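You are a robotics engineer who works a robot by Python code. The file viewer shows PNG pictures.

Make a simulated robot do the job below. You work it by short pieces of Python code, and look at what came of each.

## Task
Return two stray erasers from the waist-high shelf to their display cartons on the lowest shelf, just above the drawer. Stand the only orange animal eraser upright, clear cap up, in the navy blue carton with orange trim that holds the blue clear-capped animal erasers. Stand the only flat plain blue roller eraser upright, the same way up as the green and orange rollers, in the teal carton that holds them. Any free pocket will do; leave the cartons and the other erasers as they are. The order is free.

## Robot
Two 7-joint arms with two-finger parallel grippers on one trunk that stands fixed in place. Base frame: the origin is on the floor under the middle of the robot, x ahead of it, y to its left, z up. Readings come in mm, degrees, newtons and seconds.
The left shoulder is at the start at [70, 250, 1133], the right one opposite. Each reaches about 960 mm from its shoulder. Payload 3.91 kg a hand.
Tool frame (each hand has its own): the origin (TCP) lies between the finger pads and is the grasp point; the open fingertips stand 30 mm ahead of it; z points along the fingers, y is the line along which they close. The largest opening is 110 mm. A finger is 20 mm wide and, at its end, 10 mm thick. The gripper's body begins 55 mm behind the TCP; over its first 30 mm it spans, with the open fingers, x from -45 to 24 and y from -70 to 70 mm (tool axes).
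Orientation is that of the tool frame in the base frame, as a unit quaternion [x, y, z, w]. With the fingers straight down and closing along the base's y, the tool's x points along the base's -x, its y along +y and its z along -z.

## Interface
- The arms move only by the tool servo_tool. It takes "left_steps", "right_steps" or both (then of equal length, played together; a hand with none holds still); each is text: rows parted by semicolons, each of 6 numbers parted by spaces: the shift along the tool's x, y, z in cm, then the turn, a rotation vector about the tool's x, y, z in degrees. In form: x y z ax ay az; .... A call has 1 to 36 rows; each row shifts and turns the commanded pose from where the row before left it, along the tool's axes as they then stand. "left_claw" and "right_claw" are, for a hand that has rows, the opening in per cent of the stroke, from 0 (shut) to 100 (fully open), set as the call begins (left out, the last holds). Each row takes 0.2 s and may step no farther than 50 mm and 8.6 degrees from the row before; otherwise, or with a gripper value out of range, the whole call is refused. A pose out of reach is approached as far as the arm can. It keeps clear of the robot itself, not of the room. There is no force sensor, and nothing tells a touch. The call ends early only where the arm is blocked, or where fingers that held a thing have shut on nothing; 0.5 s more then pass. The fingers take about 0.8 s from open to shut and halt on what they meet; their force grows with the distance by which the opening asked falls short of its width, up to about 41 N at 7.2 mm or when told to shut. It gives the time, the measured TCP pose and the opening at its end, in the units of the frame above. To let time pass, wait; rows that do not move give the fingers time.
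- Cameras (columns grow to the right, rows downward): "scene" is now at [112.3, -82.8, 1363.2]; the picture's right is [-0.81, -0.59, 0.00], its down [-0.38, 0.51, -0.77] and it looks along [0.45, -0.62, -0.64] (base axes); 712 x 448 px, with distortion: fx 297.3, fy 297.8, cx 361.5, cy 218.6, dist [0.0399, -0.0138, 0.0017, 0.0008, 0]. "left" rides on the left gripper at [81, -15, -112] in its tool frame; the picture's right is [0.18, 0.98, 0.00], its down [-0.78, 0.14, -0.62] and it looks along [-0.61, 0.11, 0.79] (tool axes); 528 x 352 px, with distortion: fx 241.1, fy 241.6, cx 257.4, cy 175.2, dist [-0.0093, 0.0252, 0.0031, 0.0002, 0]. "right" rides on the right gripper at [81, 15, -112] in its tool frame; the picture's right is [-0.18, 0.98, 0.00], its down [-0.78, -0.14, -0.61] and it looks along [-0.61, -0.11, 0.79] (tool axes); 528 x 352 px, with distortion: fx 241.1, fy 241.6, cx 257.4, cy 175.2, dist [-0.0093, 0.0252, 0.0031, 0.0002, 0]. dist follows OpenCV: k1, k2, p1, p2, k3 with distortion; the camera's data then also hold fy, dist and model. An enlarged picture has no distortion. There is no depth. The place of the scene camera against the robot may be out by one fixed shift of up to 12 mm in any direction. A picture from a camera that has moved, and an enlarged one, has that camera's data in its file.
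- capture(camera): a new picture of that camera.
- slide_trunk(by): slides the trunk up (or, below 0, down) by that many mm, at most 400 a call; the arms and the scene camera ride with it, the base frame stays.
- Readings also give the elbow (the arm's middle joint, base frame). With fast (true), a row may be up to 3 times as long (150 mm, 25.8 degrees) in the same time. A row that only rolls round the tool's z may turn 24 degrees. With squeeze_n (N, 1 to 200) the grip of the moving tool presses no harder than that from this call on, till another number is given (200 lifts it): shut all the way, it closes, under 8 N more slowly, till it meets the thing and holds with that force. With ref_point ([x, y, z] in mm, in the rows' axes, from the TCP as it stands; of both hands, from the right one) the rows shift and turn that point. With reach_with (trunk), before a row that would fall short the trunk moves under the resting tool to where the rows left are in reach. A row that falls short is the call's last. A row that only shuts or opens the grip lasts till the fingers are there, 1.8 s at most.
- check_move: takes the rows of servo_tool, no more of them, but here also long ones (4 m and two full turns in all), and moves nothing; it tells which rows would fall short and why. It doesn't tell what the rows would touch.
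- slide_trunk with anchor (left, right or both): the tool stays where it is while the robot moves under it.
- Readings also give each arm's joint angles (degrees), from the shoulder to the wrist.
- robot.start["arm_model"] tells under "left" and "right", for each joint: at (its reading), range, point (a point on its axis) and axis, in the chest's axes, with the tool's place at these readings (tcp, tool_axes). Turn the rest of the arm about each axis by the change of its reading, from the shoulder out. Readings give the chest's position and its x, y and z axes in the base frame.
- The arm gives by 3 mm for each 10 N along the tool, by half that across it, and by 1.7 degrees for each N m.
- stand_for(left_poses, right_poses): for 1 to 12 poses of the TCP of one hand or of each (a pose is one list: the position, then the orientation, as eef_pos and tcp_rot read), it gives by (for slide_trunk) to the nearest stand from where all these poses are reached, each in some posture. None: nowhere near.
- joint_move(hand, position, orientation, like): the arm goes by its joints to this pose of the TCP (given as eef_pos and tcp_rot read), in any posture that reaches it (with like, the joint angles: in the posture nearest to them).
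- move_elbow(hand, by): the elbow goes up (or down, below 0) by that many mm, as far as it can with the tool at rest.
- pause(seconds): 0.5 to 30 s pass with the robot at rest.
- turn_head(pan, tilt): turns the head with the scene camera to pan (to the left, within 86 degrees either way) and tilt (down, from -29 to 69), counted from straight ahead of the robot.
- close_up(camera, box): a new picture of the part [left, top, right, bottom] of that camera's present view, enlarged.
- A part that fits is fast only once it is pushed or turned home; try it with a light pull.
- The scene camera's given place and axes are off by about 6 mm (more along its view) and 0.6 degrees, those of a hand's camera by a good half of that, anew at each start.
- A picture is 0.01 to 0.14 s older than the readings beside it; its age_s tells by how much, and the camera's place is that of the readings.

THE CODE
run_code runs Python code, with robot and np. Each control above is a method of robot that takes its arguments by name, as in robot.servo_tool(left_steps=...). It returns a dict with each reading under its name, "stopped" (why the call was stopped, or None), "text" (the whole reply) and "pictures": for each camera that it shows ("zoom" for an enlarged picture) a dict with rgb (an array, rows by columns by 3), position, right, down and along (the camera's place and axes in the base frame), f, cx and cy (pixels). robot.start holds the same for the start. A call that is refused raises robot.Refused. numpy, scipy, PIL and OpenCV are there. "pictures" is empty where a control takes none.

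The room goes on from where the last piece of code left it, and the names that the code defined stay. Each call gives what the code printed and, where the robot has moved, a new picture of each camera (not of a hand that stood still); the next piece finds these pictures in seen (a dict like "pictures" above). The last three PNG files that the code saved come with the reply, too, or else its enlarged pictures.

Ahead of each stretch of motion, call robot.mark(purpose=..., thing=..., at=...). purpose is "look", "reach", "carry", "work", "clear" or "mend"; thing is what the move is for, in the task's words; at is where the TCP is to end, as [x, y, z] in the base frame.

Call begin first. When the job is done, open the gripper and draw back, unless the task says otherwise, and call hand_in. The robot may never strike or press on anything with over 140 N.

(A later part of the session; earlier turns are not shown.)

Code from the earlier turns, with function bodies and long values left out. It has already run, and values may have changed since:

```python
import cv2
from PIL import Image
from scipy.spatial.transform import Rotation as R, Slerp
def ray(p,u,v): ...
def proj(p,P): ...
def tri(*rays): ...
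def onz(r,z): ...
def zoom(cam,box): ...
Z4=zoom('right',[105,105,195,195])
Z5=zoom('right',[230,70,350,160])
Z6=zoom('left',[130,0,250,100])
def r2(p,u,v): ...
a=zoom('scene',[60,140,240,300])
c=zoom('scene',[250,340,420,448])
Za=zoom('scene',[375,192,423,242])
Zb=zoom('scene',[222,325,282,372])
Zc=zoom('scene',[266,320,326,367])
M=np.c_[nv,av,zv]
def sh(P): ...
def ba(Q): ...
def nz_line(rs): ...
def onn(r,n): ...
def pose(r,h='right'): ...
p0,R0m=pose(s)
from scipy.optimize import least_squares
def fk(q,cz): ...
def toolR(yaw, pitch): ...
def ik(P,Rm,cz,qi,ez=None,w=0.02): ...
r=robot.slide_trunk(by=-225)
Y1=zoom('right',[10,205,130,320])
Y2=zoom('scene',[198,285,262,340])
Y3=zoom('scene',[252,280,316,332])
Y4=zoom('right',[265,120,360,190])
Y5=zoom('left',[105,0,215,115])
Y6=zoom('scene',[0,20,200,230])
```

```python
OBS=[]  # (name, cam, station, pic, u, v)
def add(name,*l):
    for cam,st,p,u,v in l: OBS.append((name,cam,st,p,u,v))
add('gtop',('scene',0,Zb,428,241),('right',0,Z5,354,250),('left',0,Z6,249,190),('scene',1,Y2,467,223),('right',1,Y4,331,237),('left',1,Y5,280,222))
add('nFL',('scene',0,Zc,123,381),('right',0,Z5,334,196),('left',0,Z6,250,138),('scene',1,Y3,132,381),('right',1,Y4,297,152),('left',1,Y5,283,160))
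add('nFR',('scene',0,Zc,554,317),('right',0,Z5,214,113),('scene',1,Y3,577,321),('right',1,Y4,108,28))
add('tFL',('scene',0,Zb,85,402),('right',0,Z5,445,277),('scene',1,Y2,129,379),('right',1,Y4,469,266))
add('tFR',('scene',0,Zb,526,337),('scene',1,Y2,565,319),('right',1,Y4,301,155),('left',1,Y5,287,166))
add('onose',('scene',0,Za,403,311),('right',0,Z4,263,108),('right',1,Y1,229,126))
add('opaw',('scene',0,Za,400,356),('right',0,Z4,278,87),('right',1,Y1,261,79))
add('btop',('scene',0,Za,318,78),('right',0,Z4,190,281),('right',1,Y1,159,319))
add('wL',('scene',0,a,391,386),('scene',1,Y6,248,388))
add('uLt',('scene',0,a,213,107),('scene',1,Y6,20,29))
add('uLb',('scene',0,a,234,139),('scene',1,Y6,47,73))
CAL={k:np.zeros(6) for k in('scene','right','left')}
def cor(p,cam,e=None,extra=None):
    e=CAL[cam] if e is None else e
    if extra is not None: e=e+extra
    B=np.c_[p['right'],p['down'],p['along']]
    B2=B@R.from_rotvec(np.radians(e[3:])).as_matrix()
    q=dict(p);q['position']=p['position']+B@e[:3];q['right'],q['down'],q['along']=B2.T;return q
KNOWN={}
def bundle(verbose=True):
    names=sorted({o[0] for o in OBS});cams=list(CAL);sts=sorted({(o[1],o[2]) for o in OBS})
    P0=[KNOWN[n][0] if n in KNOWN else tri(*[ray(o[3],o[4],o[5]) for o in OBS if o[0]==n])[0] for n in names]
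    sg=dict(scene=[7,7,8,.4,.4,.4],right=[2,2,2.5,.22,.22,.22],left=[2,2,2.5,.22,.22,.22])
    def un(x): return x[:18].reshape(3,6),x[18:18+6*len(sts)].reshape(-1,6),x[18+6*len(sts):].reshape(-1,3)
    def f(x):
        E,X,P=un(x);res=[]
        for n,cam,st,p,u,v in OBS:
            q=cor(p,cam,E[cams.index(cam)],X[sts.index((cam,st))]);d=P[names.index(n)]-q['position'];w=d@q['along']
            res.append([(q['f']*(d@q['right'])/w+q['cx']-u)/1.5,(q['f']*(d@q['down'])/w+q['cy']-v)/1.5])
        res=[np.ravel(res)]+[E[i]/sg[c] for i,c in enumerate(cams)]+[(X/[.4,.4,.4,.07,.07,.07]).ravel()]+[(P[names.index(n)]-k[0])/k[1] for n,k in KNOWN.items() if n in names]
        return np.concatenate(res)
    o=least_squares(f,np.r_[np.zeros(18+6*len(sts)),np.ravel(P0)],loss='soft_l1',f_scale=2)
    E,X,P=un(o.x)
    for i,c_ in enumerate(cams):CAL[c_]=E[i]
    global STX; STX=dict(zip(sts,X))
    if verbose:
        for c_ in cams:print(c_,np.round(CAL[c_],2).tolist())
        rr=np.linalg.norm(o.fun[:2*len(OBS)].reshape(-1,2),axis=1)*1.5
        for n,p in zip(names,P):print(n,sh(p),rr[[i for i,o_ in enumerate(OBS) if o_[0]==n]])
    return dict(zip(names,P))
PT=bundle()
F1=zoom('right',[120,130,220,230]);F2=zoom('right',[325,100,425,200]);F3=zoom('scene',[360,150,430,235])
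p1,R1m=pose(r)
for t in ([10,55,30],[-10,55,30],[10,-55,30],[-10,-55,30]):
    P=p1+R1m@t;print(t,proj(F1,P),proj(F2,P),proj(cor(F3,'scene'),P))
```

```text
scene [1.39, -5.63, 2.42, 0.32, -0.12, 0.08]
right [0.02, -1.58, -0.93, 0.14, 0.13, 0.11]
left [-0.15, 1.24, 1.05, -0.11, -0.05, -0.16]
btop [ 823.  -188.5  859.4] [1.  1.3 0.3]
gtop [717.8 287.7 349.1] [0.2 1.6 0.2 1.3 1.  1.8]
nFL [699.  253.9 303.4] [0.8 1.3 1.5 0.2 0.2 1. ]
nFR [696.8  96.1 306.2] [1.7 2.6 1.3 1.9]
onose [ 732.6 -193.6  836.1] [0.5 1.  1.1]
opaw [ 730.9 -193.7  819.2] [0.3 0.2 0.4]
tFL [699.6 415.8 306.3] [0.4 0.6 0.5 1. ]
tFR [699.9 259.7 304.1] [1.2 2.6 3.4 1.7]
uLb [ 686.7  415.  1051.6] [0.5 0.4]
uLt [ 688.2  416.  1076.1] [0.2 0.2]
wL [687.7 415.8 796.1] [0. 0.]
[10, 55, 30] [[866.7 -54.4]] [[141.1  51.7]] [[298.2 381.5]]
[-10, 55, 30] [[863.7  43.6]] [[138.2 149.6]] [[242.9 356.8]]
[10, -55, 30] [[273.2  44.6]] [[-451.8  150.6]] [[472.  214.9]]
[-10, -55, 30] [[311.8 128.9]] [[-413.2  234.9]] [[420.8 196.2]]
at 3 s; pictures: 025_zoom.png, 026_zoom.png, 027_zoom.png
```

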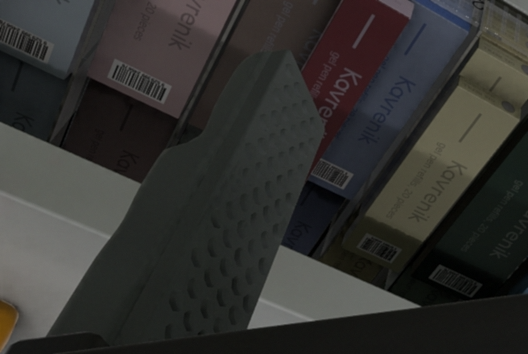

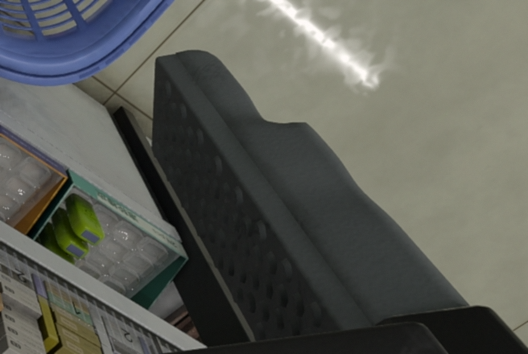

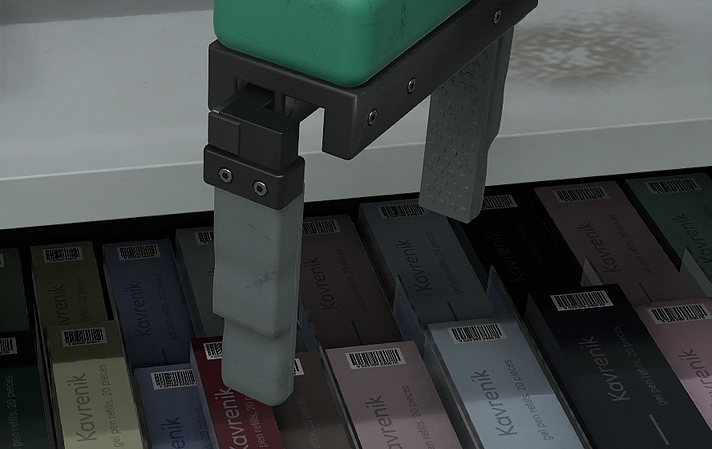

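```python
for nm,t,l in [('f1',[9.5,-55,30],[('right',1,F1,289,51),('scene',1,F3,468,224)]),('f2',[-9.5,-55,30],[('right',1,F1,325,130),('scene',1,F3,419,205)]),('f3',[9.5,55,30],[('right',1,F2,156,57)]),('f4',[-9.5,55,30],[('right',1,F2,153,150)])]:
    KNOWN[nm]=(p1+R1m@t,0.4);add(nm,*l)
PT=bundle()
def C(p,cam,st=None): return cor(p,cam,extra=STX.get((cam,st)))
def boxpts(c,yaw,w,t,h):
    # c: bottom centre (shelf frame); yaw of thickness axis from n toward a
    y=np.radians(yaw);e1=np.array([np.cos(y),np.sin(y),0]);e2=np.array([-np.sin(y),np.cos(y),0])
    return ba([np.array(c)+i*t/2*e1+j*w/2*e2+[0,0,k*h] for k in(0,1) for i,j in((-1,-1),(-1,1),(1,1),(1,-1))])
def drawbox(img,p,P,col=(255,0,0),sc=1):
    u=((proj(p,P)+.5)*sc-.5)
    for i,j in[(0,1),(1,2),(2,3),(3,0),(4,5),(5,6),(6,7),(7,4),(0,4),(1,5),(2,6),(3,7)]:
        cv2.line(img,tuple((u[i]*16).astype(int)),tuple((u[j]*16).astype(int)),col,1,cv2.LINE_AA,4)
cz_=C(Za,'scene',0)
print('blue window',[sh(onz(ray(cz_,*q),PT['btop'][2])) for q in[(302,62),(324,61),(336,92),(313,95)]])
print('blue window R',[sh(onz(ray(C(Z4,'right',0),*q),PT['btop'][2])) for q in[(187,268),(203,273),(194,295),(178,291)]])
for z in (792,795,798): print(z,sh(onz(ray(cz_,362,414),z)),sh(onz(ray(cz_,420,408),z)),sh(onz(ray(C(Y1,'right',1),273,18),z)),sh(onz(ray(C(Y1,'right',1),328,39),z)),'bl',sh(onz(ray(cz_,314,252),z)),sh(onz(ray(C(Z4,'right',0),248,191),z)))
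```

```text
scene [3.08, -9.01, 4.08, 0.28, -0.16, 0.07]
right [-2.63, -0.15, -0.34, 0.1, 0.05, 0.06]
left [-0.89, 1.8, 0.98, -0.19, -0.16, -0.25]
btop [ 826.5 -190.2  860.2] [1.  1.3 0.2]
f1 [ 571.3 -151.7  838.5] [0.5 0.9]
f2 [ 584.7 -138.3  838.5] [0.3 0.3]
f3 [493.6 -73.6 838.5] [0.2]
f4 [507.1 -60.1 838.5] [0.4]
gtop [722.7 287.3 346.6] [0.3 1.5 0.2 1.2 1.  1.6]
nFL [703.9 253.5 300.6] [0.7 1.2 1.4 0.3 0.1 1.2]
nFR [701.6  94.9 303.7] [1.4 2.6 1.2 2.1]
onose [ 736.2 -195.3  836.7] [0.6 0.9 1.2]
opaw [ 734.4 -195.5  819.7] [0.6 0.2 0.5]
tFL [704.6 416.2 303.2] [0.3 0.8 0.5 0.9]
tFR [704.7 259.3 301.3] [1.3 2.8 3.4 1.8]
uLb [ 690.1  413.6 1052.8] [0.5 0.5]
uLt [ 691.5  414.6 1077.3] [0.2 0.2]
wL [691.2 414.8 796.8] [0. 0.]
blue window [array([ 836.1, -186.9,  860.2]), array([ 835.5, -194.2,  860.2]), array([ 818.1, -193.8,  860.2]), array([ 817.7, -186.1,  860.2])]
blue window R [array([ 819. , -194. ,  860.2]), array([ 817.7, -187.1,  860.2]), array([ 833.2, -186.6,  860.2]), array([ 835. , -193.4,  860.2])]
792 [ 739.7 -187.2  792. ] [ 739.4 -206.   792. ] [ 741.2 -205.2  792. ] [ 741.7 -186.5  792. ] bl [ 820.3 -191.8  792. ] [ 819.1 -190.7  792. ]
795 [ 736.6 -186.2  795. ] [ 736.4 -204.9  795. ] [ 736.9 -204.4  795. ] [ 737.4 -186.   795. ] bl [ 816.8 -190.7  795. ] [ 816.6 -190.5  795. ]
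798 [ 733.5 -185.1  798. ] [ 733.3 -203.7  798. ] [ 732.6 -203.6  798. ] [ 733.1 -185.4  798. ] bl [ 813.3 -189.6  798. ] [ 814.1 -190.2  798. ]
at 3 s; pictures: none, as the robot has not moved
```

```python
ims=[]
for p,cam,st in((Za,'scene',0),(Z4,'right',0),(Y1,'right',1)):
    im=cv2.resize(np.clip(p['rgb']*1.5,0,255).astype(np.uint8),None,fx=2,fy=2,interpolation=cv2.INTER_CUBIC)
    drawbox(im,C(p,cam,st),boxpts([743,-195.3,797],0,24,17,56),sc=2)
    drawbox(im,C(p,cam,st),boxpts([827,-190.3,797],90,29,14,63),sc=2)
    Image.fromarray(im).save(f'o{len(ims)}.png');ims.append(im)
```

```text
at 3 s; pictures: o0.png, o1.png, o2.png
```

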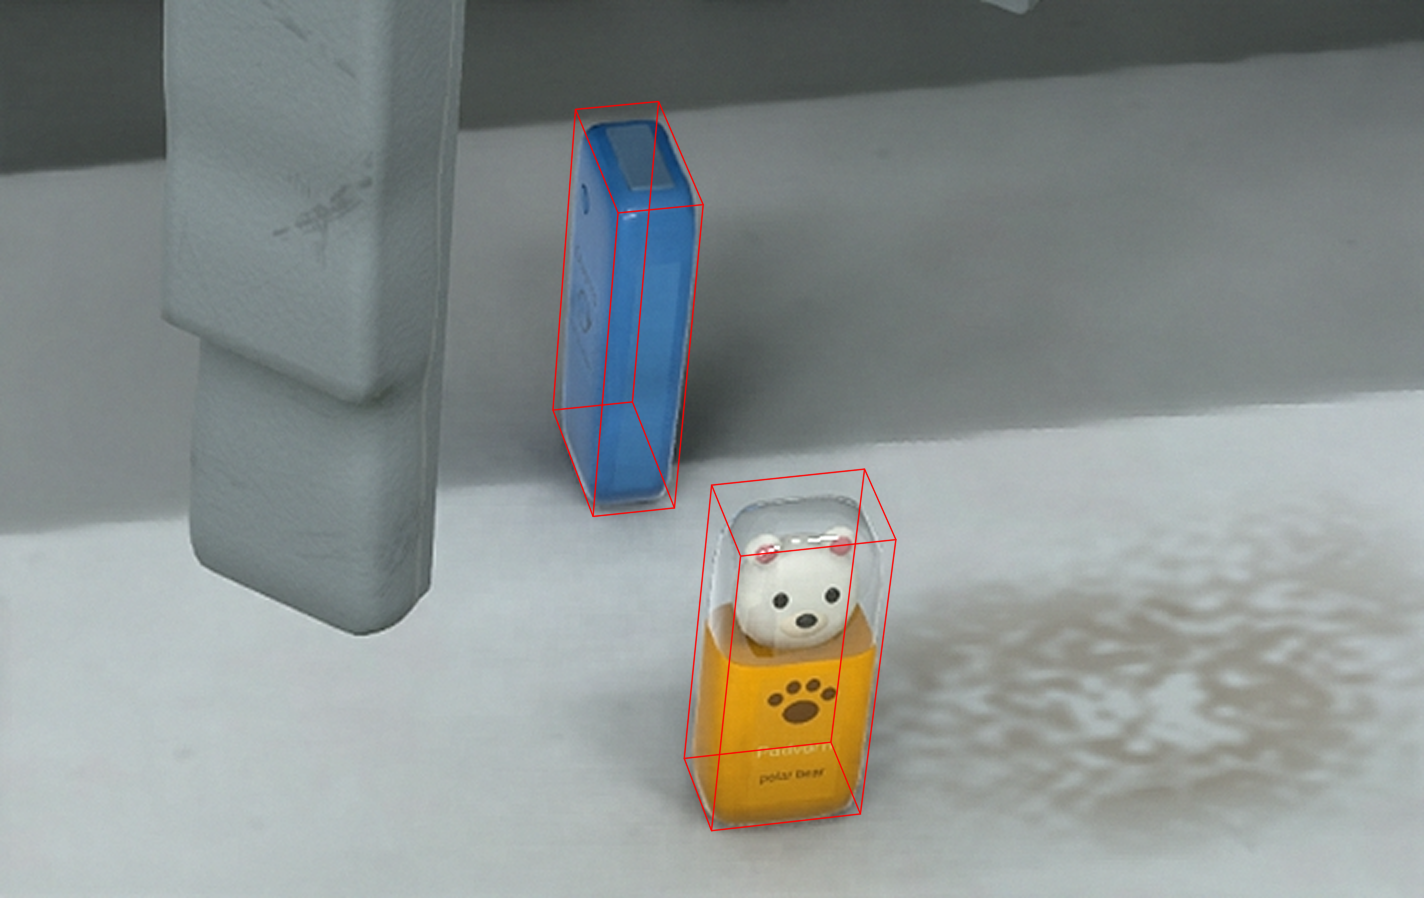

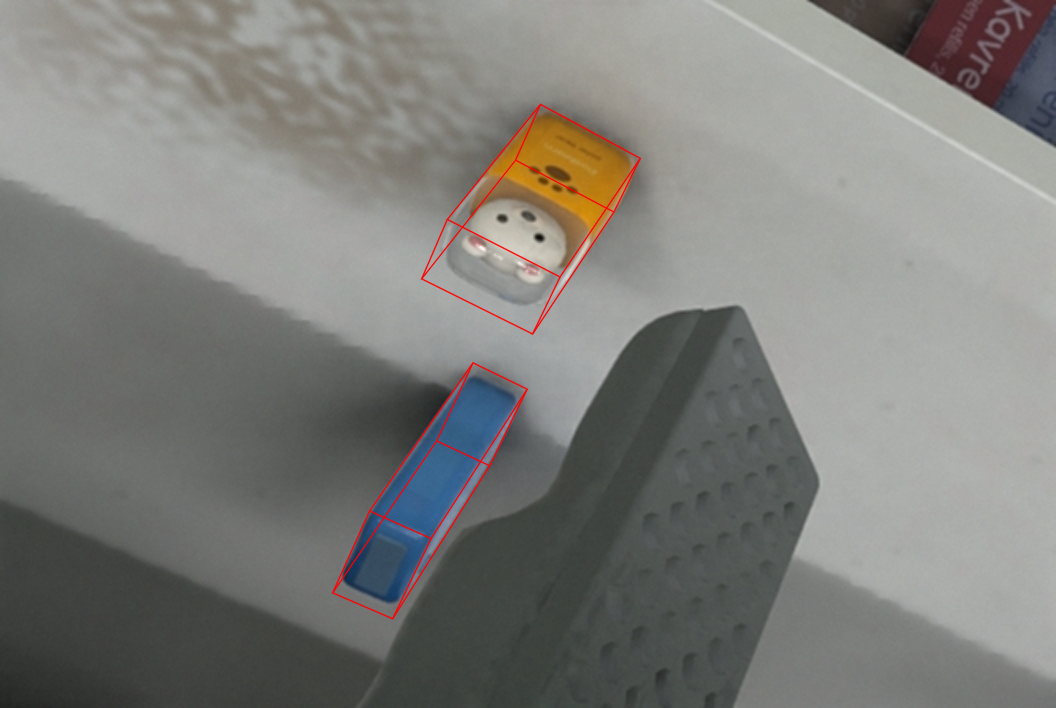

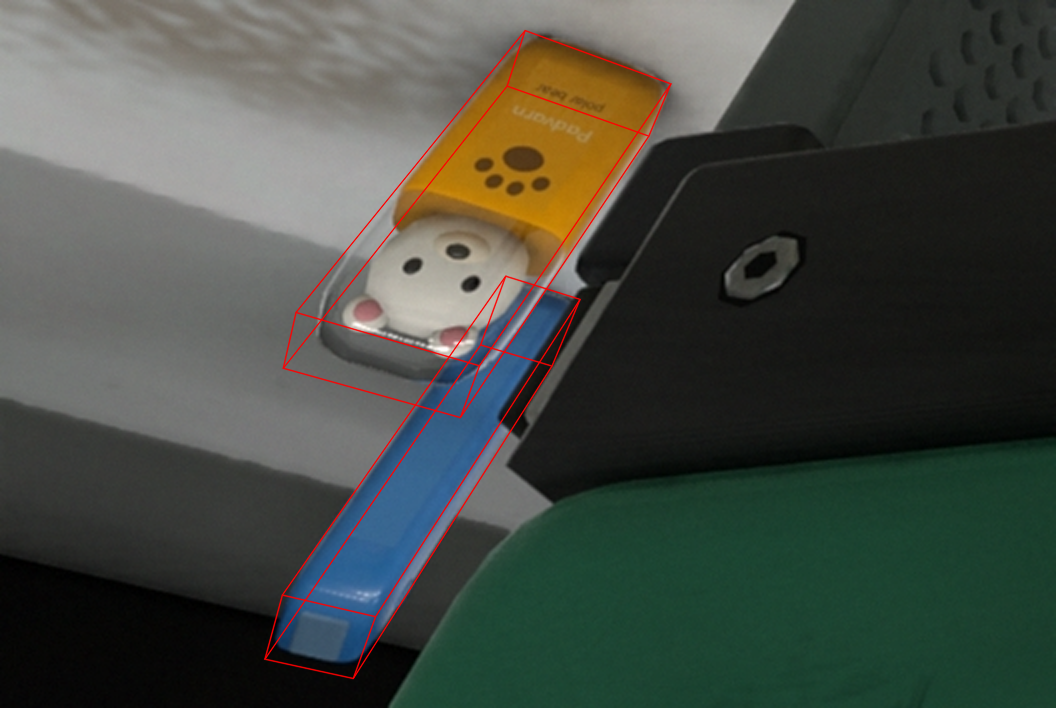

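```python
from scipy.interpolate import BSpline
def path(r,wps,step=30,astep=6,blend=40,nmin=3):
    # wps: list of (base position, rotation); corners are rounded, speed eased in and out
    p,Rm=pose(r);Ps=[p]+[np.array(w[0],float) for w in wps];Rs=R.from_matrix([Rm]+[w[1] for w in wps])
    L=[max(np.linalg.norm(Ps[i+1]-Ps[i]),np.degrees((Rs[i].inv()*Rs[i+1]).magnitude())*step/astep,1e-3) for i in range(len(wps))]
    S=np.r_[0,np.cumsum(L)];sl=Slerp(S,Rs);Ps=np.array(Ps)
    n=max(nmin,int(np.ceil(S[-1]/step))+2)
    v=np.minimum(1,np.minimum(np.arange(1,n+1),np.arange(n,0,-1))/3);ss=np.cumsum(v)/v.sum()*S[-1]
    out=[]
    for x in ss:
        b=max(0,min(blend,x,S[-1]-x));xs=np.clip(x+np.linspace(-b,b,11),0,S[-1])
        out.append((np.array([np.interp(xs,S,Ps[:,k]).mean() for k in range(3)]),sl(xs).mean().as_matrix()))
    return out
def rows(r,pp):
    p,Rm=pose(r);o=[]
    for P,Q in pp:
        o.append(' '.join(f'{x:.3f}' for x in np.r_[Rm.T@(P-p)/10,np.degrees(R.from_matrix(Rm.T@Q).as_rotvec())]));p,Rm=P,Q
    return '; '.join(o)
def report(r,tgt=None):
    p,Rm=pose(r);print('stopped',r['stopped'],'tcp',sh(p),'open',r['right_opening'],'elbow',sh(r['right_elbow']),'q',r['right_joint angles'],'chest',r['chest position'])
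    if tgt is not None: print('err',sh(p-tgt[0]),np.round(sh(np.degrees(R.from_matrix(Rm@tgt[1].T).as_rotvec())),2).tolist())
RO=toolR(0,40)
pp=path(r,[(ba([676,-195.3,860]),RO)])
print(len(pp));print(robot.check_move(right_steps=rows(r,pp))['text'])
```

```text
14
every row is in reach
at 3 s; pictures: scene
```

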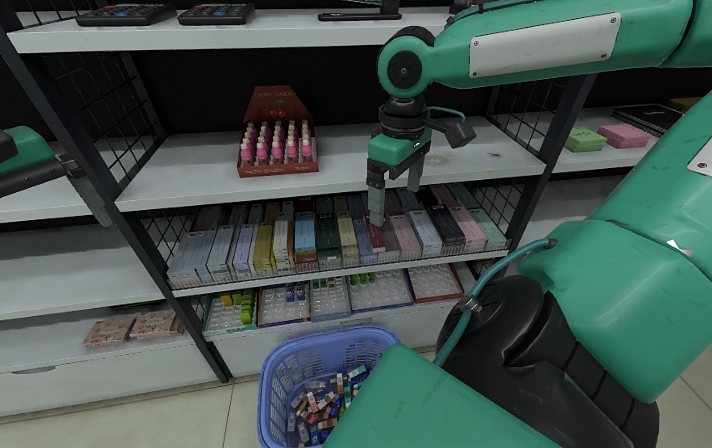

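```python
robot.mark(purpose='reach',thing='orange animal eraser',at=ba([731,-195.3,844.6]).tolist())
r=robot.servo_tool(right_steps=rows(r,pp),right_claw=42);report(r,pp[-1])
X1=zoom('right',[190,110,340,230])
im=cv2.resize(np.clip(X1['rgb']*1.3,0,255).astype(np.uint8),None,fx=2,fy=2,interpolation=cv2.INTER_CUBIC)
drawbox(im,C(X1,'right'),boxpts([742.5,-195.3,797],0,24,16,54),sc=2)
drawbox(im,C(X1,'right'),boxpts([827,-190.3,797],90,28,13,63),sc=2,col=(0,255,0))
Image.fromarray(im).save('o.png')
```

```text
stopped None tcp [ 675.1 -197.   861.3] open 46.4 elbow [ 306.6 -479.9 1079.4] q [50.9, 132.0, -55.0, 137.5, 58.3, -53.4, 80.0] chest [1.6, -0.9, 907.6]
err [-0.9 -1.7  1.3] [0.25, -0.09, 0.11]
at 7 s; pictures: scene, right, o.png
```

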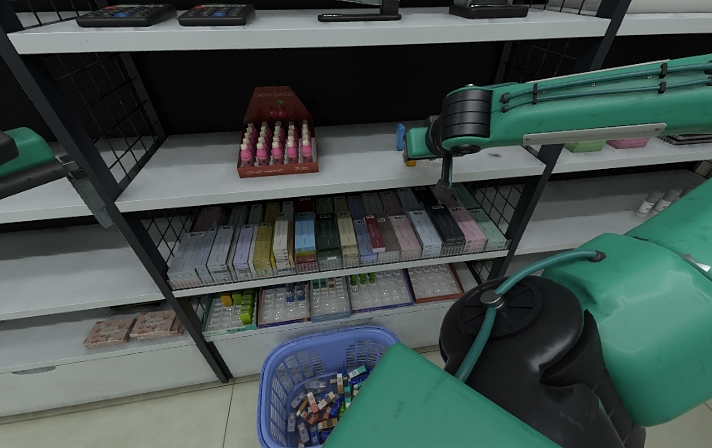

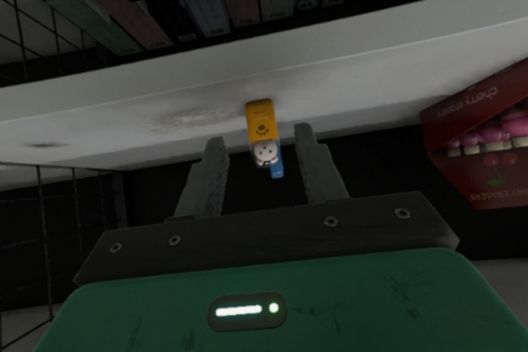

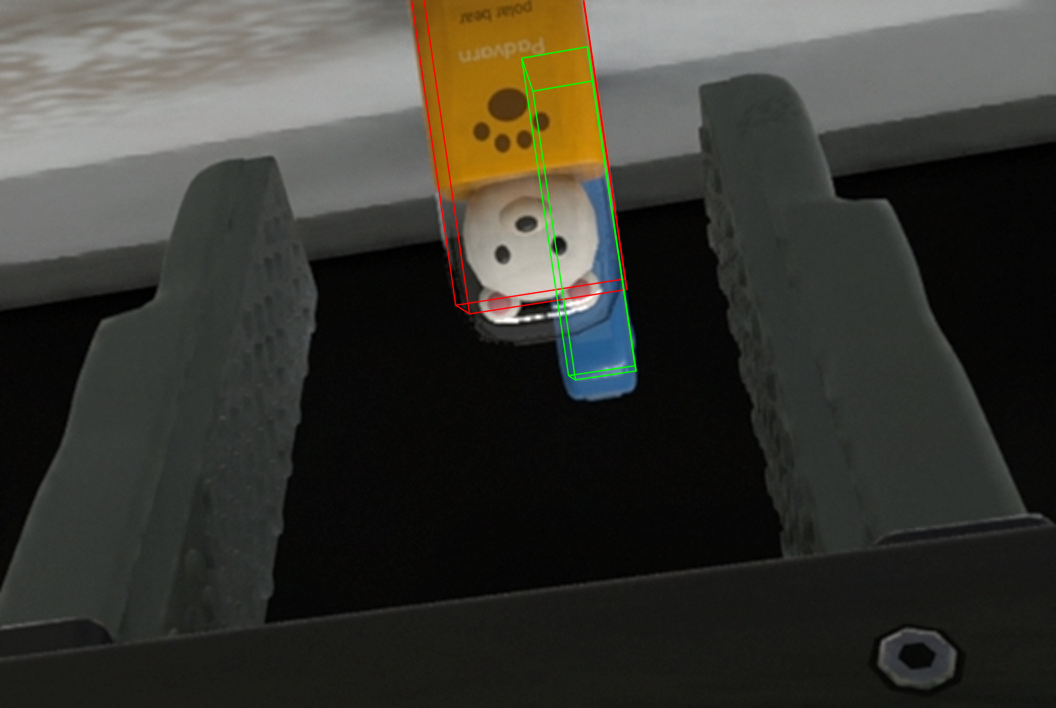

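```python
add('onose',('right',2,X1,262.7,111.7));add('opaw',('right',2,X1,253.3,51.8))
PT=bundle()
print({k:np.round(v,2).tolist() for k,v in STX.items()})
def show(p,cam,st,boxes,name='o.png',flip=False,g=1.3):
    im=cv2.resize(np.clip(p['rgb']*g,0,255).astype(np.uint8),None,fx=2,fy=2,interpolation=cv2.INTER_CUBIC)
    for i,b_ in enumerate(boxes): drawbox(im,C(p,cam,st),b_,sc=2,col=[(255,0,0),(0,255,0),(0,255,255)][i%3])
    Image.fromarray(im[::-1,::-1] if flip else im).save(name)
X2=zoom('right',[205,90,325,185])
show(X2,'right',2,[boxpts([742.5,-195.3,797],0,24,16,54)])
p2,R2m=pose(r);print(R2m.T@(X2['position']-p2), np.round(R2m.T@X2['along'],4).tolist(), R1m.T@(F1['position']-p1),np.round(R1m.T@F1['along'],4).tolist(), R0m.T@(Z4['position']-p0))
```

```text
scene [2.29, -8.87, 4.25, 0.33, -0.05, 0.13]
right [-2.1, -0.88, -1.27, 0.06, -0.03, 0.01]
left [-1.31, 1.69, 0.68, -0.16, -0.23, -0.28]
btop [ 823.9 -190.3  862.5] [0.7 1.4 0.3]
f1 [ 571.3 -151.9  838.6] [0.9 0.6]
f2 [ 584.8 -138.5  838.6] [0.5 0.3]
f3 [493.3 -73.6 838.5] [0.8]
f4 [506.9 -60.  838.5] [0.9]
gtop [722.8 285.7 348.7] [0.3 1.4 0.2 1.3 1.1 1.5]
nFL [704.1 252.  302.6] [0.7 1.7 1.4 0.2 0.5 1.2]
nFR [702.   93.8 305. ] [1.7 2.7 1.2 2.7]
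onose [ 733.  -195.1  839.9] [0.1 1.7 1.7 0.9]
opaw [ 731.1 -195.3  823.3] [0.2 1.  1.5 0.9]
tFL [704.8 414.1 305.6] [0.4 0.7 0.5 1. ]
tFR [705.1 257.8 303.1] [1.2 2.7 3.2 1.9]
uLb [ 691.   413.  1052.8] [0.6 0.6]
uLt [ 692.4  413.9 1077.3] [0.1 0.1]
wL [692.1 413.8 797.1] [0.1 0.1]
{('left', 0): [-0.05, -0.06, -0.05, 0.04, -0.03, -0.0], ('left', 1): [-0.0, 0.13, 0.07, -0.06, 0.01, -0.02], ('right', 0): [0.33, 0.03, 0.22, 0.0, 0.04, -0.02], ('right', 1): [-0.47, 0.42, -0.18, -0.05, -0.04, 0.02], ('right', 2): [0.03, -0.52, -0.07, 0.05, 0.0, -0.0], ('scene', 0): [0.02, 0.03, -0.0, 0.01, 0.01, 0.03], ('scene', 1): [-0.01, -0.06, 0.01, -0.0, -0.01, -0.02]}
[  80.8   16.3 -112.5] [-0.6074, -0.1106, 0.7867] [  80.5   15.4 -111. ] [-0.6054, -0.1089, 0.7885] [  81.1   15.  -112.2]
at 7 s; pictures: o.png
```

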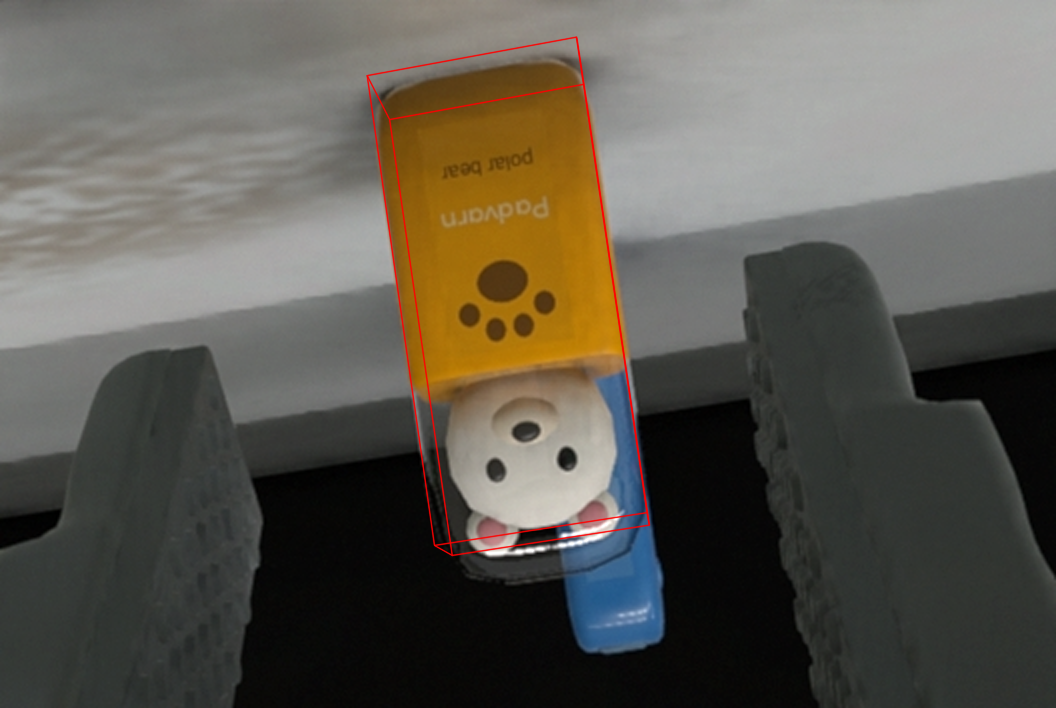

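```python
MB=[];
def camB(p): return np.c_[p['right'],p['down'],p['along']]
for pic,(pp_,RR) in((Z4,(p0,R0m)),(F1,(p1,R1m)),(X2,(p2,R2m))): MB.append((RR.T@(pic['position']-pp_),RR.T@camB(pic)))
def campose(pic):
    B=R.from_matrix([m[1] for m in MB]).mean().as_matrix();Rm=R.from_matrix(camB(pic)@B.T).as_matrix()
    return pic['position']-Rm@np.array([81,15,-112.]),Rm
def best(r):
    pic=r['pictures'].get('right') or robot.capture(camera='right')['pictures']['right']
    p,Rm=pose(r);pc,Rc=campose(pic)
    print(' cam-derived',sh(pc),'reading',sh(p))
    q=dict(r);q['right_eef_pos']=0.3*p+0.7*pc;q['right_tcp_rot']=R.from_matrix([Rm,Rc]).mean([.3,.7]).as_quat();return q
def go(wps,claw=None,squeeze=None,**k):
    global r,rb
    pp=path(rb,wps,**k);kw={}
    if claw is not None: kw['right_claw']=claw
    if squeeze is not None: kw['squeeze_n']=squeeze
    r=robot.servo_tool(right_steps=rows(rb,pp),**kw)
    p,Rm=pose(r);pic=r['pictures'].get('right') or robot.capture(camera='right')['pictures']['right'];MB.append((Rm.T@(pic['position']-p),Rm.T@camB(pic)))
    rb=best(r);report(rb,pp[-1])
rb=best(r)
G=ba([739.3,-195.2,838])-15*RO[:,2]
go([(G,RO)],step=20)
if r['stopped'] is None and np.linalg.norm(pose(rb)[0]-G)<2.5:
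    X3=zoom('right',[185,70,335,190])
    r=robot.servo_tool(right_steps='0 0 0 0 0 0',right_claw=0,squeeze_n=15);rb=best(r);report(rb)
    X4=zoom('right',[185,70,335,190])
    show(X3,'right',3,[boxpts([739.3,-195.2,800],0,24,16,54)],'o0.png',True);show(X4,'right',3,[boxpts([739.3,-195.2,800],0,24,16,54)],'o1.png',True)
```

```text
cam-derived [ 674.8 -195.9  862.1] reading [ 675.1 -197.   861.3]
 cam-derived [ 727.5 -195.7  845.8] reading [ 729.  -195.8  845.5]
stopped None tcp [ 728.  -195.7  845.7] open 46.4 elbow [ 355.3 -478.9 1061.7] q [47.6, 125.3, -54.7, 129.5, 56.1, -53.0, 78.2] chest [1.9, -1.2, 907.6]
err [ 0.2 -0.5 -1.9] [-0.29, 0.17, 0.06]
 cam-derived [ 728.8 -195.9  846.5] reading [ 727.6 -195.3  847.3]
stopped None tcp [ 728.5 -195.7  846.8] open 24.8 elbow [ 352.5 -475.2 1066.6] q [47.8, 125.4, -54.8, 129.5, 56.0, -52.8, 78.4] chest [1.8, -1.1, 907.6]
at 11 s; pictures: scene, right, o0.png, o1.png
```

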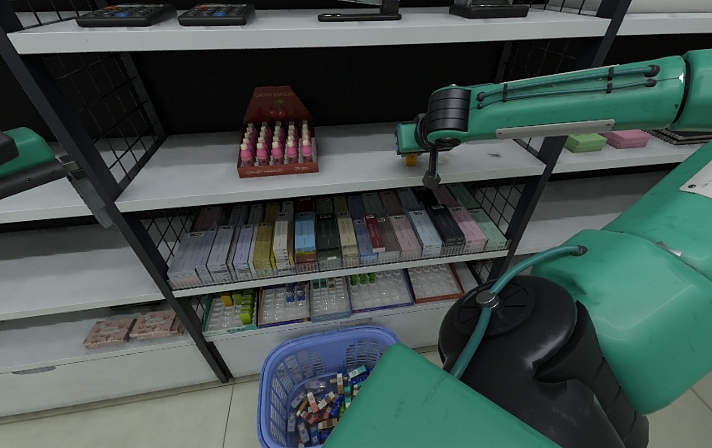

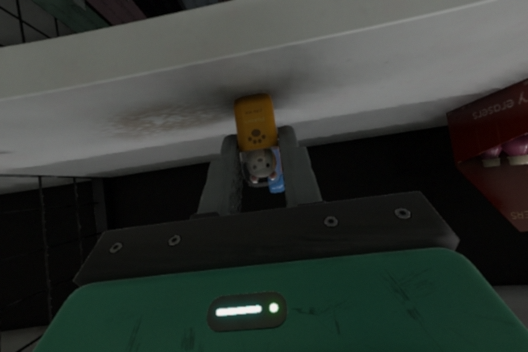

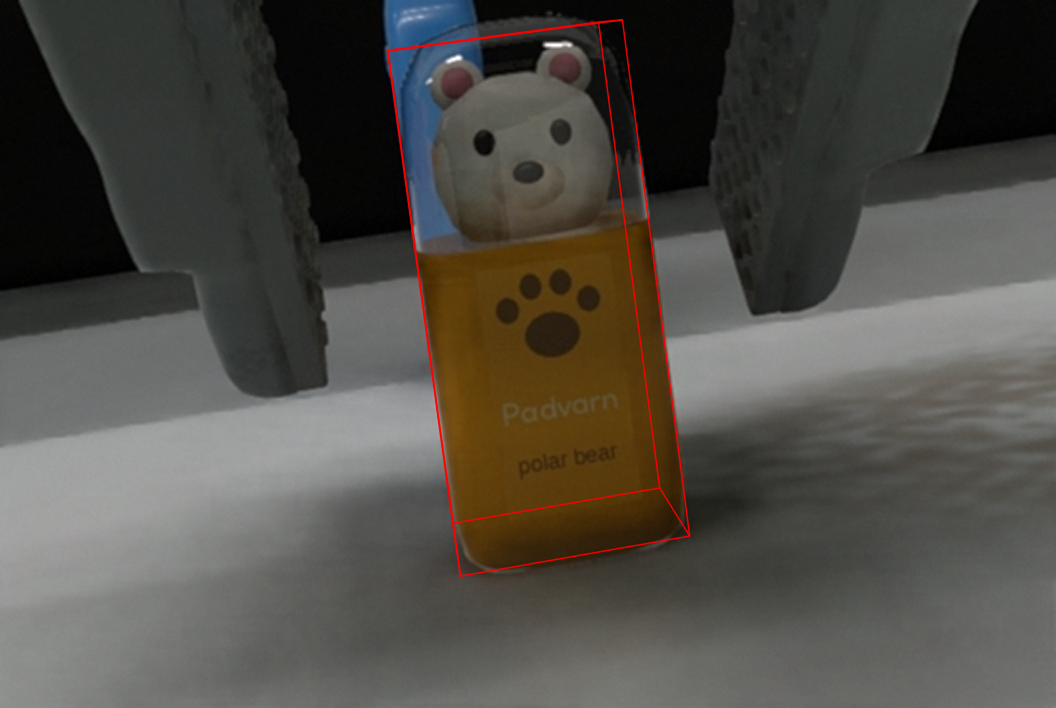

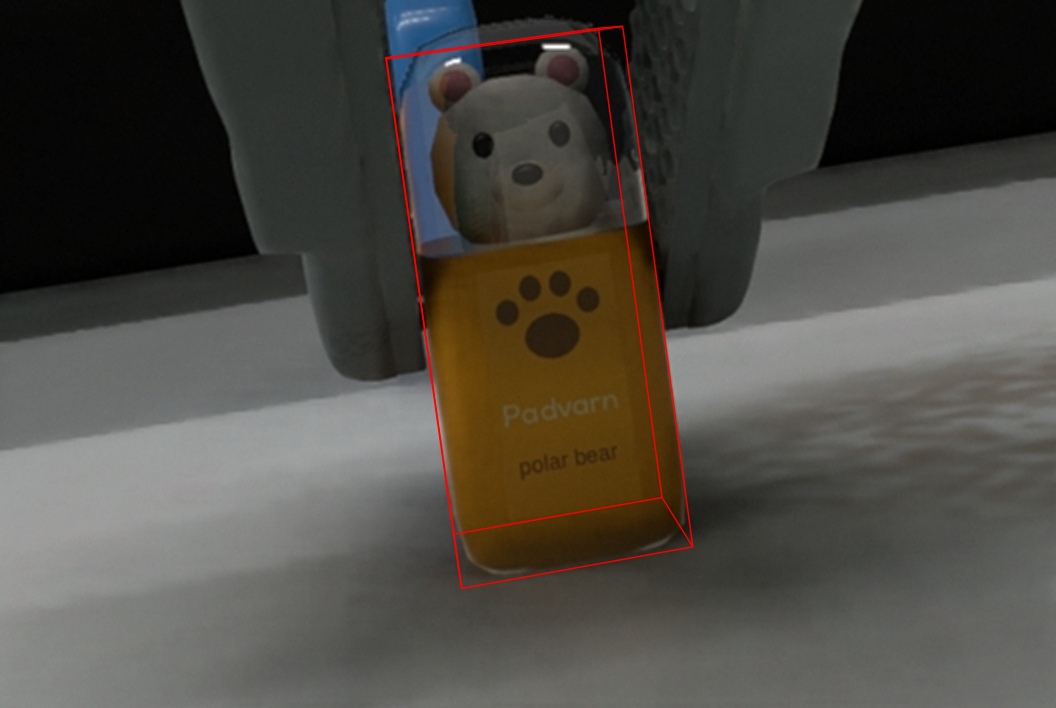

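```python
def fl(p,u,v):
    h,w=p['rgb'].shape[:2];return ((2*w-1-u)-.5)/2,((2*h-1-v)-.5)/2
add('onose',('right',3,X4,*fl(X4,527,174)),('right',4,X3,*fl(X3,528,172)));add('opaw',('right',3,X4,*fl(X4,552,335)),('right',4,X3,*fl(X3,552,334)))
PT=bundle()
OC=np.array([sh(PT['opaw'])[0]+8.2,sh(PT['opaw'])[1],sh(PT['opaw'])[2]-23.0])
cX=C(X4,'right',3); O_cam=camB(cX).T@(ba(OC)-cX['position']); O_camR=camB(cX).T@M
print(OC,O_cam)
def rect(p,cam,st,z,n0,n1,a0,a1,sc=6,g=1.6):
    nn,aa=np.meshgrid(n1-np.arange(int((n1-n0)*sc))/sc,a1-np.arange(int((a1-a0)*sc))/sc,indexing='ij')
    q=C(p,cam,st);d=ba(np.stack([nn,aa,np.full_like(nn,z)],-1))-q['position'];w=d@q['along']
    im=cv2.remap(p['rgb'],(q['f']*(d@q['right'])/w+q['cx']).astype(np.float32),(q['f']*(d@q['down'])/w+q['cy']).astype(np.float32),cv2.INTER_CUBIC)
    im=np.clip(im*g,0,255).astype(np.uint8)
    for n in range(int(np.ceil(n0/10))*10,int(n1),10):
        y=int((n1-n)*sc);cv2.line(im,(0,y),(8,y),(255,255,0));cv2.putText(im,str(n),(10,y+4),0,.4,(255,255,0))
    for a_ in range(int(np.ceil(a0/10))*10,int(a1),10):
        x=int((a1-a_)*sc);cv2.line(im,(x,0),(x,8),(255,255,0));cv2.putText(im,str(a_),(x-12,20),0,.4,(255,255,0))
    return im
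Y3b=zoom('scene',[255,285,313,330]);Y5b=zoom('left',[110,0,180,55])
Image.fromarray(rect(Y3,'scene',1,297,690,860,85,260)).save('a0.png')
Image.fromarray(rect(Y4,'right',1,297,690,860,85,260)).save('a1.png')
Image.fromarray(rect(Y5b,'left',9,297,690,860,85,260)).save('a2.png')
print('carton bottom',sh(onn(ray(C(Y3,'scene',1),141,414),704)),sh(onn(ray(C(Y3,'scene',1),583,351),702)))
```

```text
scene [1.86, -8.82, 4.41, 0.34, -0.0, 0.15]
right [-1.78, -0.94, -1.3, 0.05, -0.09, 0.02]
left [-1.43, 1.73, 0.64, -0.17, -0.25, -0.29]
btop [ 823.8 -190.6  862.7] [0.7 1.4 0.3]
f1 [ 571.3 -151.9  838.6] [0.9 0.6]
f2 [ 584.8 -138.5  838.6] [0.5 0.4]
f3 [493.3 -73.5 838.5] [0.8]
f4 [506.9 -60.  838.5] [0.9]
gtop [723.5 285.4 348.2] [0.3 1.3 0.2 1.3 1.2 1.5]
nFL [704.8 251.7 302.2] [0.7 1.7 1.3 0.1 0.5 1.2]
nFR [702.5  93.5 304.6] [1.7 2.7 1.2 2.7]
onose [ 733.1 -195.4  840. ] [0.1 1.6 1.7 1.  0.1 0.3]
opaw [ 731.  -195.4  823.5] [0.2 1.1 1.6 0.6 0.8 0.5]
tFL [705.7 413.9 305.1] [0.4 0.7 0.5 1. ]
tFR [705.8 257.5 302.6] [1.2 2.7 3.2 1.9]
uLb [ 691.6  412.9 1052.6] [0.6 0.6]
uLt [ 693.1  413.9 1077.1] [0.1 0.1]
wL [692.8 413.7 796.8] [0.1 0.1]
[ 739.2 -195.4  800.5] [ -3.2 -47.9 152.6]
carton bottom [704.  252.7 282. ] [702.   93.4 285.1]
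at 11 s; pictures: a0.png, a1.png, a2.png
```

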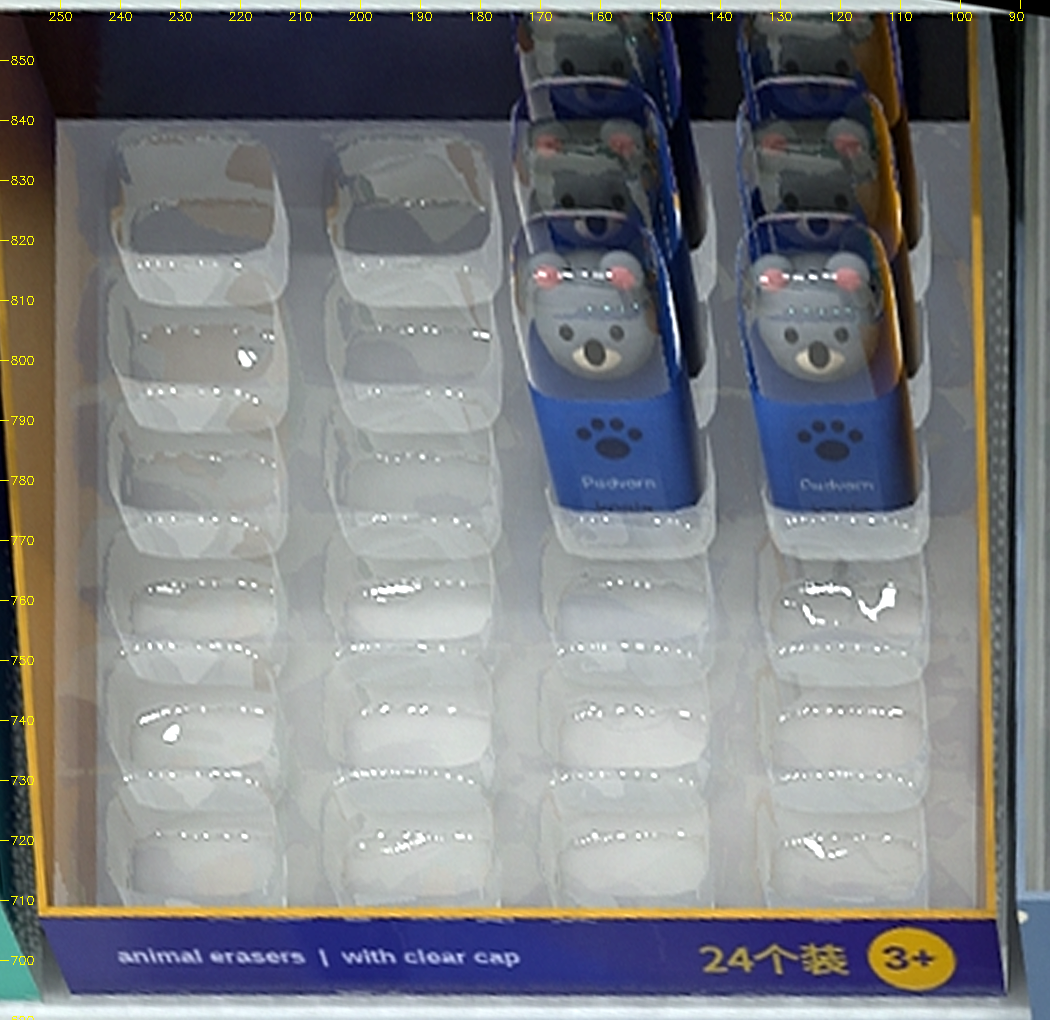

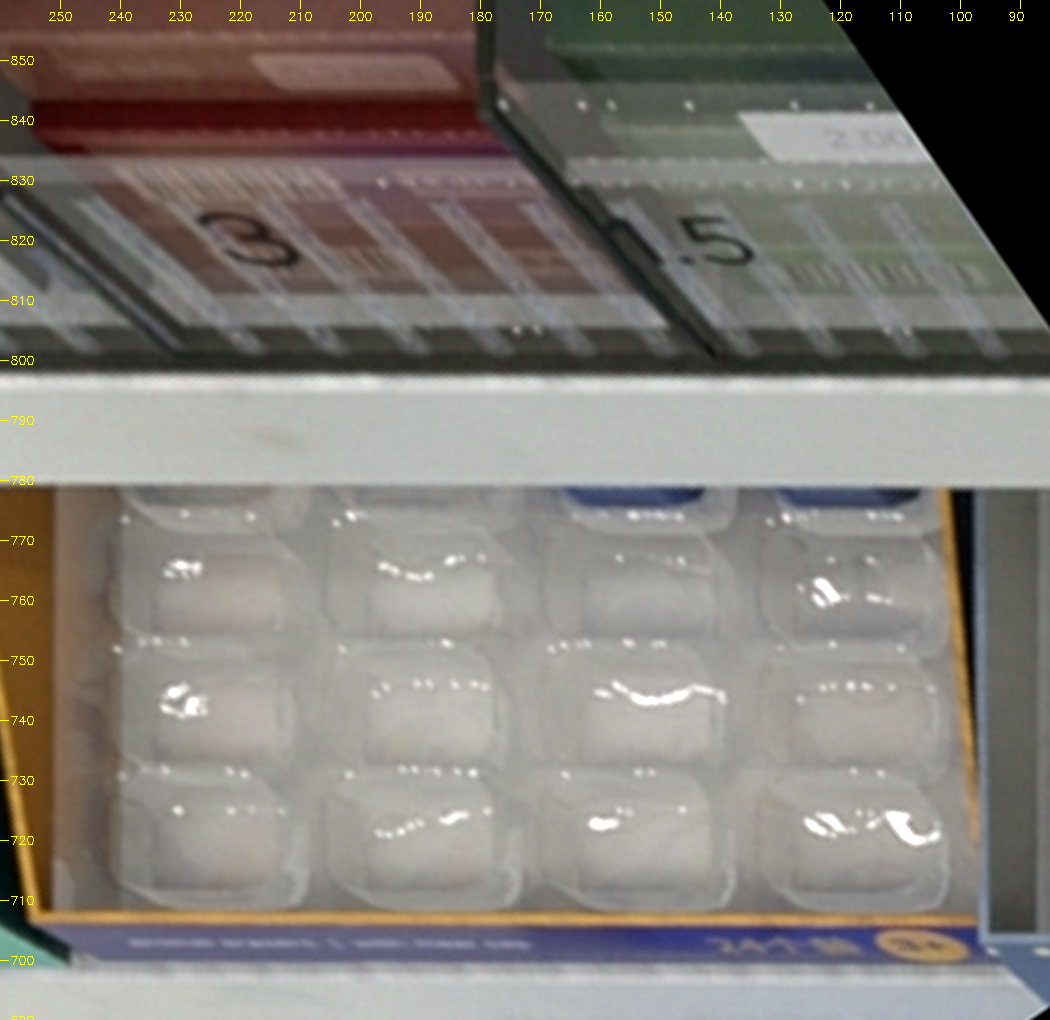

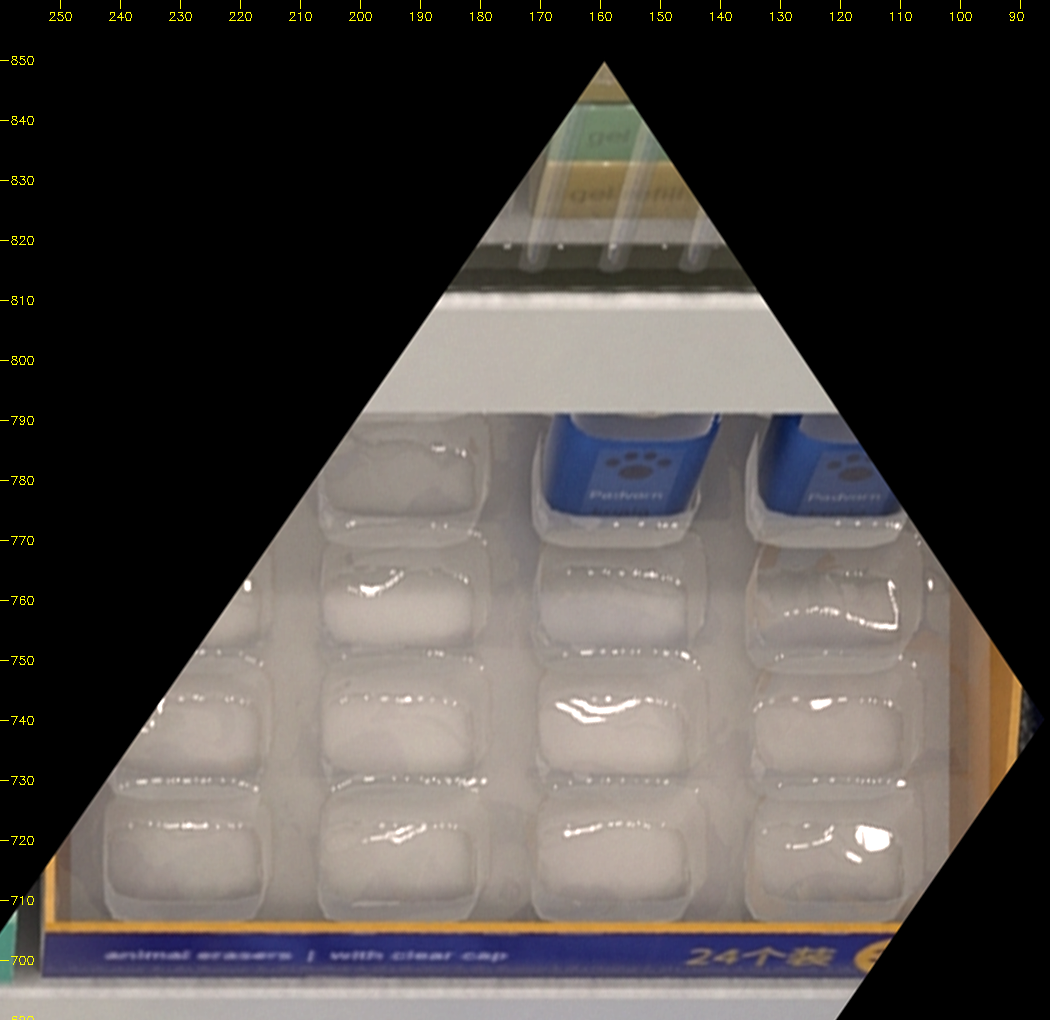

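```python
Yb=zoom('scene',[250,310,420,418])
wps=[(ba([726,-195,868]),RO),(ba([632,20,862]),RO),(ba([625,180,470]),RO),(ba([665,192,400]),RO)]
pp=path(rb,wps,step=40,blend=30)
print(len(pp));print(robot.check_move(right_steps=rows(rb,pp))['text'])
q=np.array(r['right_joint angles'])
for P,Q in pp:
    q,e=ik(P,Q,907,q);J=fk(q,907)[2];print(sh(P),q,round(e,1),sh(J[3]))
Image.fromarray(Yb['rgb']).save('b.png')
```

```text
22
every row is in reach
[ 726.9 -194.9  858.9] [ 47.5 125.8 -53.1 129.   58.4 -53.2  76.8] 0.0 [ 352.1 -473.5 1065.4]
[ 718.8 -178.   865.5] [ 46.8 124.7 -49.8 130.6  59.  -56.6  78.2] 0.0 [ 360.  -471.2 1064. ]
[ 704.1 -144.9  866.6] [ 44.7 121.  -44.4 133.5  58.2 -63.2  82.1] 0.0 [ 384.  -464.9 1055.1]
[ 688.8 -110.   865.6] [ 41.7 115.6 -37.8 135.9  57.3 -71.2  85.8] 0.0 [ 417.  -454.6 1038.5]
[673.6 -75.2 864.7] [ 37.8 107.6 -29.5 137.8  56.3 -81.5  87.9] 0.0 [ 458.8 -438.6 1006.1]
[658.4 -40.3 863.7] [ 39.4  92.7 -24.1 138.9  52.5 -97.8  85.6] 0.0 [ 513.7 -406.2  927.4]
[643.2  -5.6 862.5] [  47.5   78.5  -27.7  139.2   47.  -111.9   82.9] 0.0 [ 556.8 -349.5  860.2]
[633.3  21.8 849. ] [  56.6   73.7  -39.7  139.2   44.2 -115.    86.3] 0.0 [ 574.6 -318.   851.5]
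[631.2  38.3 817.3] [  53.9   70.9  -43.2  138.9   38.9 -114.4   88.6] 0.0 [ 578.4 -304.8  834.6]
[630.6  52.6 782. ] [  50.8   68.7  -46.8  137.9   33.3 -112.8   90.8] 0.0 [ 579.3 -295.   817.4]
[629.9  67.  746.8] [  48.1   66.1  -50.3  136.3   27.9 -111.2   92.7] 0.0 [ 579.1 -284.3  799.2]
[629.3  81.4 711.6] [  45.6   63.4  -53.7  133.9   22.8 -109.5   94.4] 0.0 [ 577.7 -273.   780.6]
[628.7  95.8 676.4] [  43.5   60.6  -56.7  131.    18.1 -107.6   96. ] 0.0 [ 575.1 -261.3  761.9]
[628.1 110.1 641.1] [  41.6   57.8  -59.5  127.5   14.  -105.6   97.4] 0.0 [ 571.4 -249.   743.5]
[627.4 124.5 605.9] [  40.    54.8  -62.   123.4   10.3 -103.4   98.9] 0.0 [ 566.7 -236.1  725.6]
[626.8 138.9 570.7] [  38.6   51.7  -64.1  118.9    7.1 -101.   100.3] 0.0 [ 560.9 -222.6  708.1]
[626.2 153.3 535.5] [ 37.4  48.6 -66.  114.    4.3 -98.5 101.7] 0.0 [ 554.2 -208.3  691.3]
[625.5 167.7 500.2] [ 36.4  45.4 -67.7 108.7   1.8 -95.7 103.1] 0.0 [ 546.4 -193.   675.1]
[630.6 179.5 465.7] [ 35.7  42.6 -69.  102.7  -0.1 -92.1 104.3] 0.0 [ 539.  -179.5  662. ]
[646.3 186.4 432.7] [ 35.3  40.6 -69.7  95.9  -1.2 -87.2 105.1] 0.0 [ 533.6 -169.2  653.4]
[658.8 190.1 410.9] [ 35.2  39.2 -70.1  91.   -1.8 -83.6 105.6] 0.0 [ 530.2 -161.6  648.2]
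[665. 192. 400.] [ 35.2  38.4 -70.2  88.5  -2.1 -81.8 105.9] 0.0 [ 528.3 -157.2  645.5]
at 11 s; pictures: scene, b.png
```

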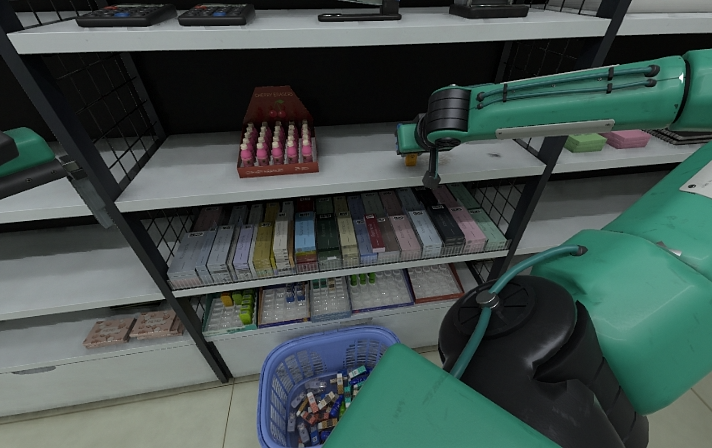

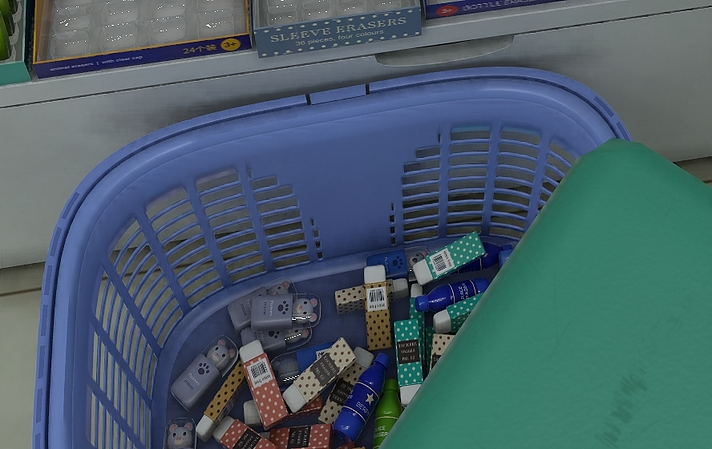

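```python
bk=sh(tri(ray(C(c,'scene',0),329,111),ray(C(Yb,'scene'),308,99))[0]);print('basket rim',bk)
assert bk[2]<290
wps=[(ba([726,-195,870]),RO),(ba([636,50,860]),toolR(12,40)),(ba([628,180,470]),RO),(ba([668,192,400]),RO)]
t=robot.check_move(right_steps=rows(rb,path(rb,wps,step=40,blend=30)))['text'];print(t)
assert 'every row' in t
robot.mark(purpose='carry',thing='orange animal eraser',at=ba([730,192,333]).tolist())
go(wps,step=40,blend=30)
W1=zoom('right',[120,0,360,160]);Image.fromarray(W1['rgb'][::-1,::-1]).resize((1056,704),Image.LANCZOS).save('w.png')
```

```text
basket rim [690.   56.  222.8]
every row is in reach
 cam-derived [668.  192.1 400.7] reading [668.5 192.6 400.7]
stopped None tcp [668.1 192.3 400.7] open 24.8 elbow [ 490.7 -166.   610. ] q [26.2, 34.6, -55.4, 88.5, -9.1, -81.0, 96.5] chest [2.0, -1.0, 908.8]
err [0.1 0.3 0.7] [-0.26, 0.18, -0.03]
at 16 s; pictures: scene, right, w.png
```

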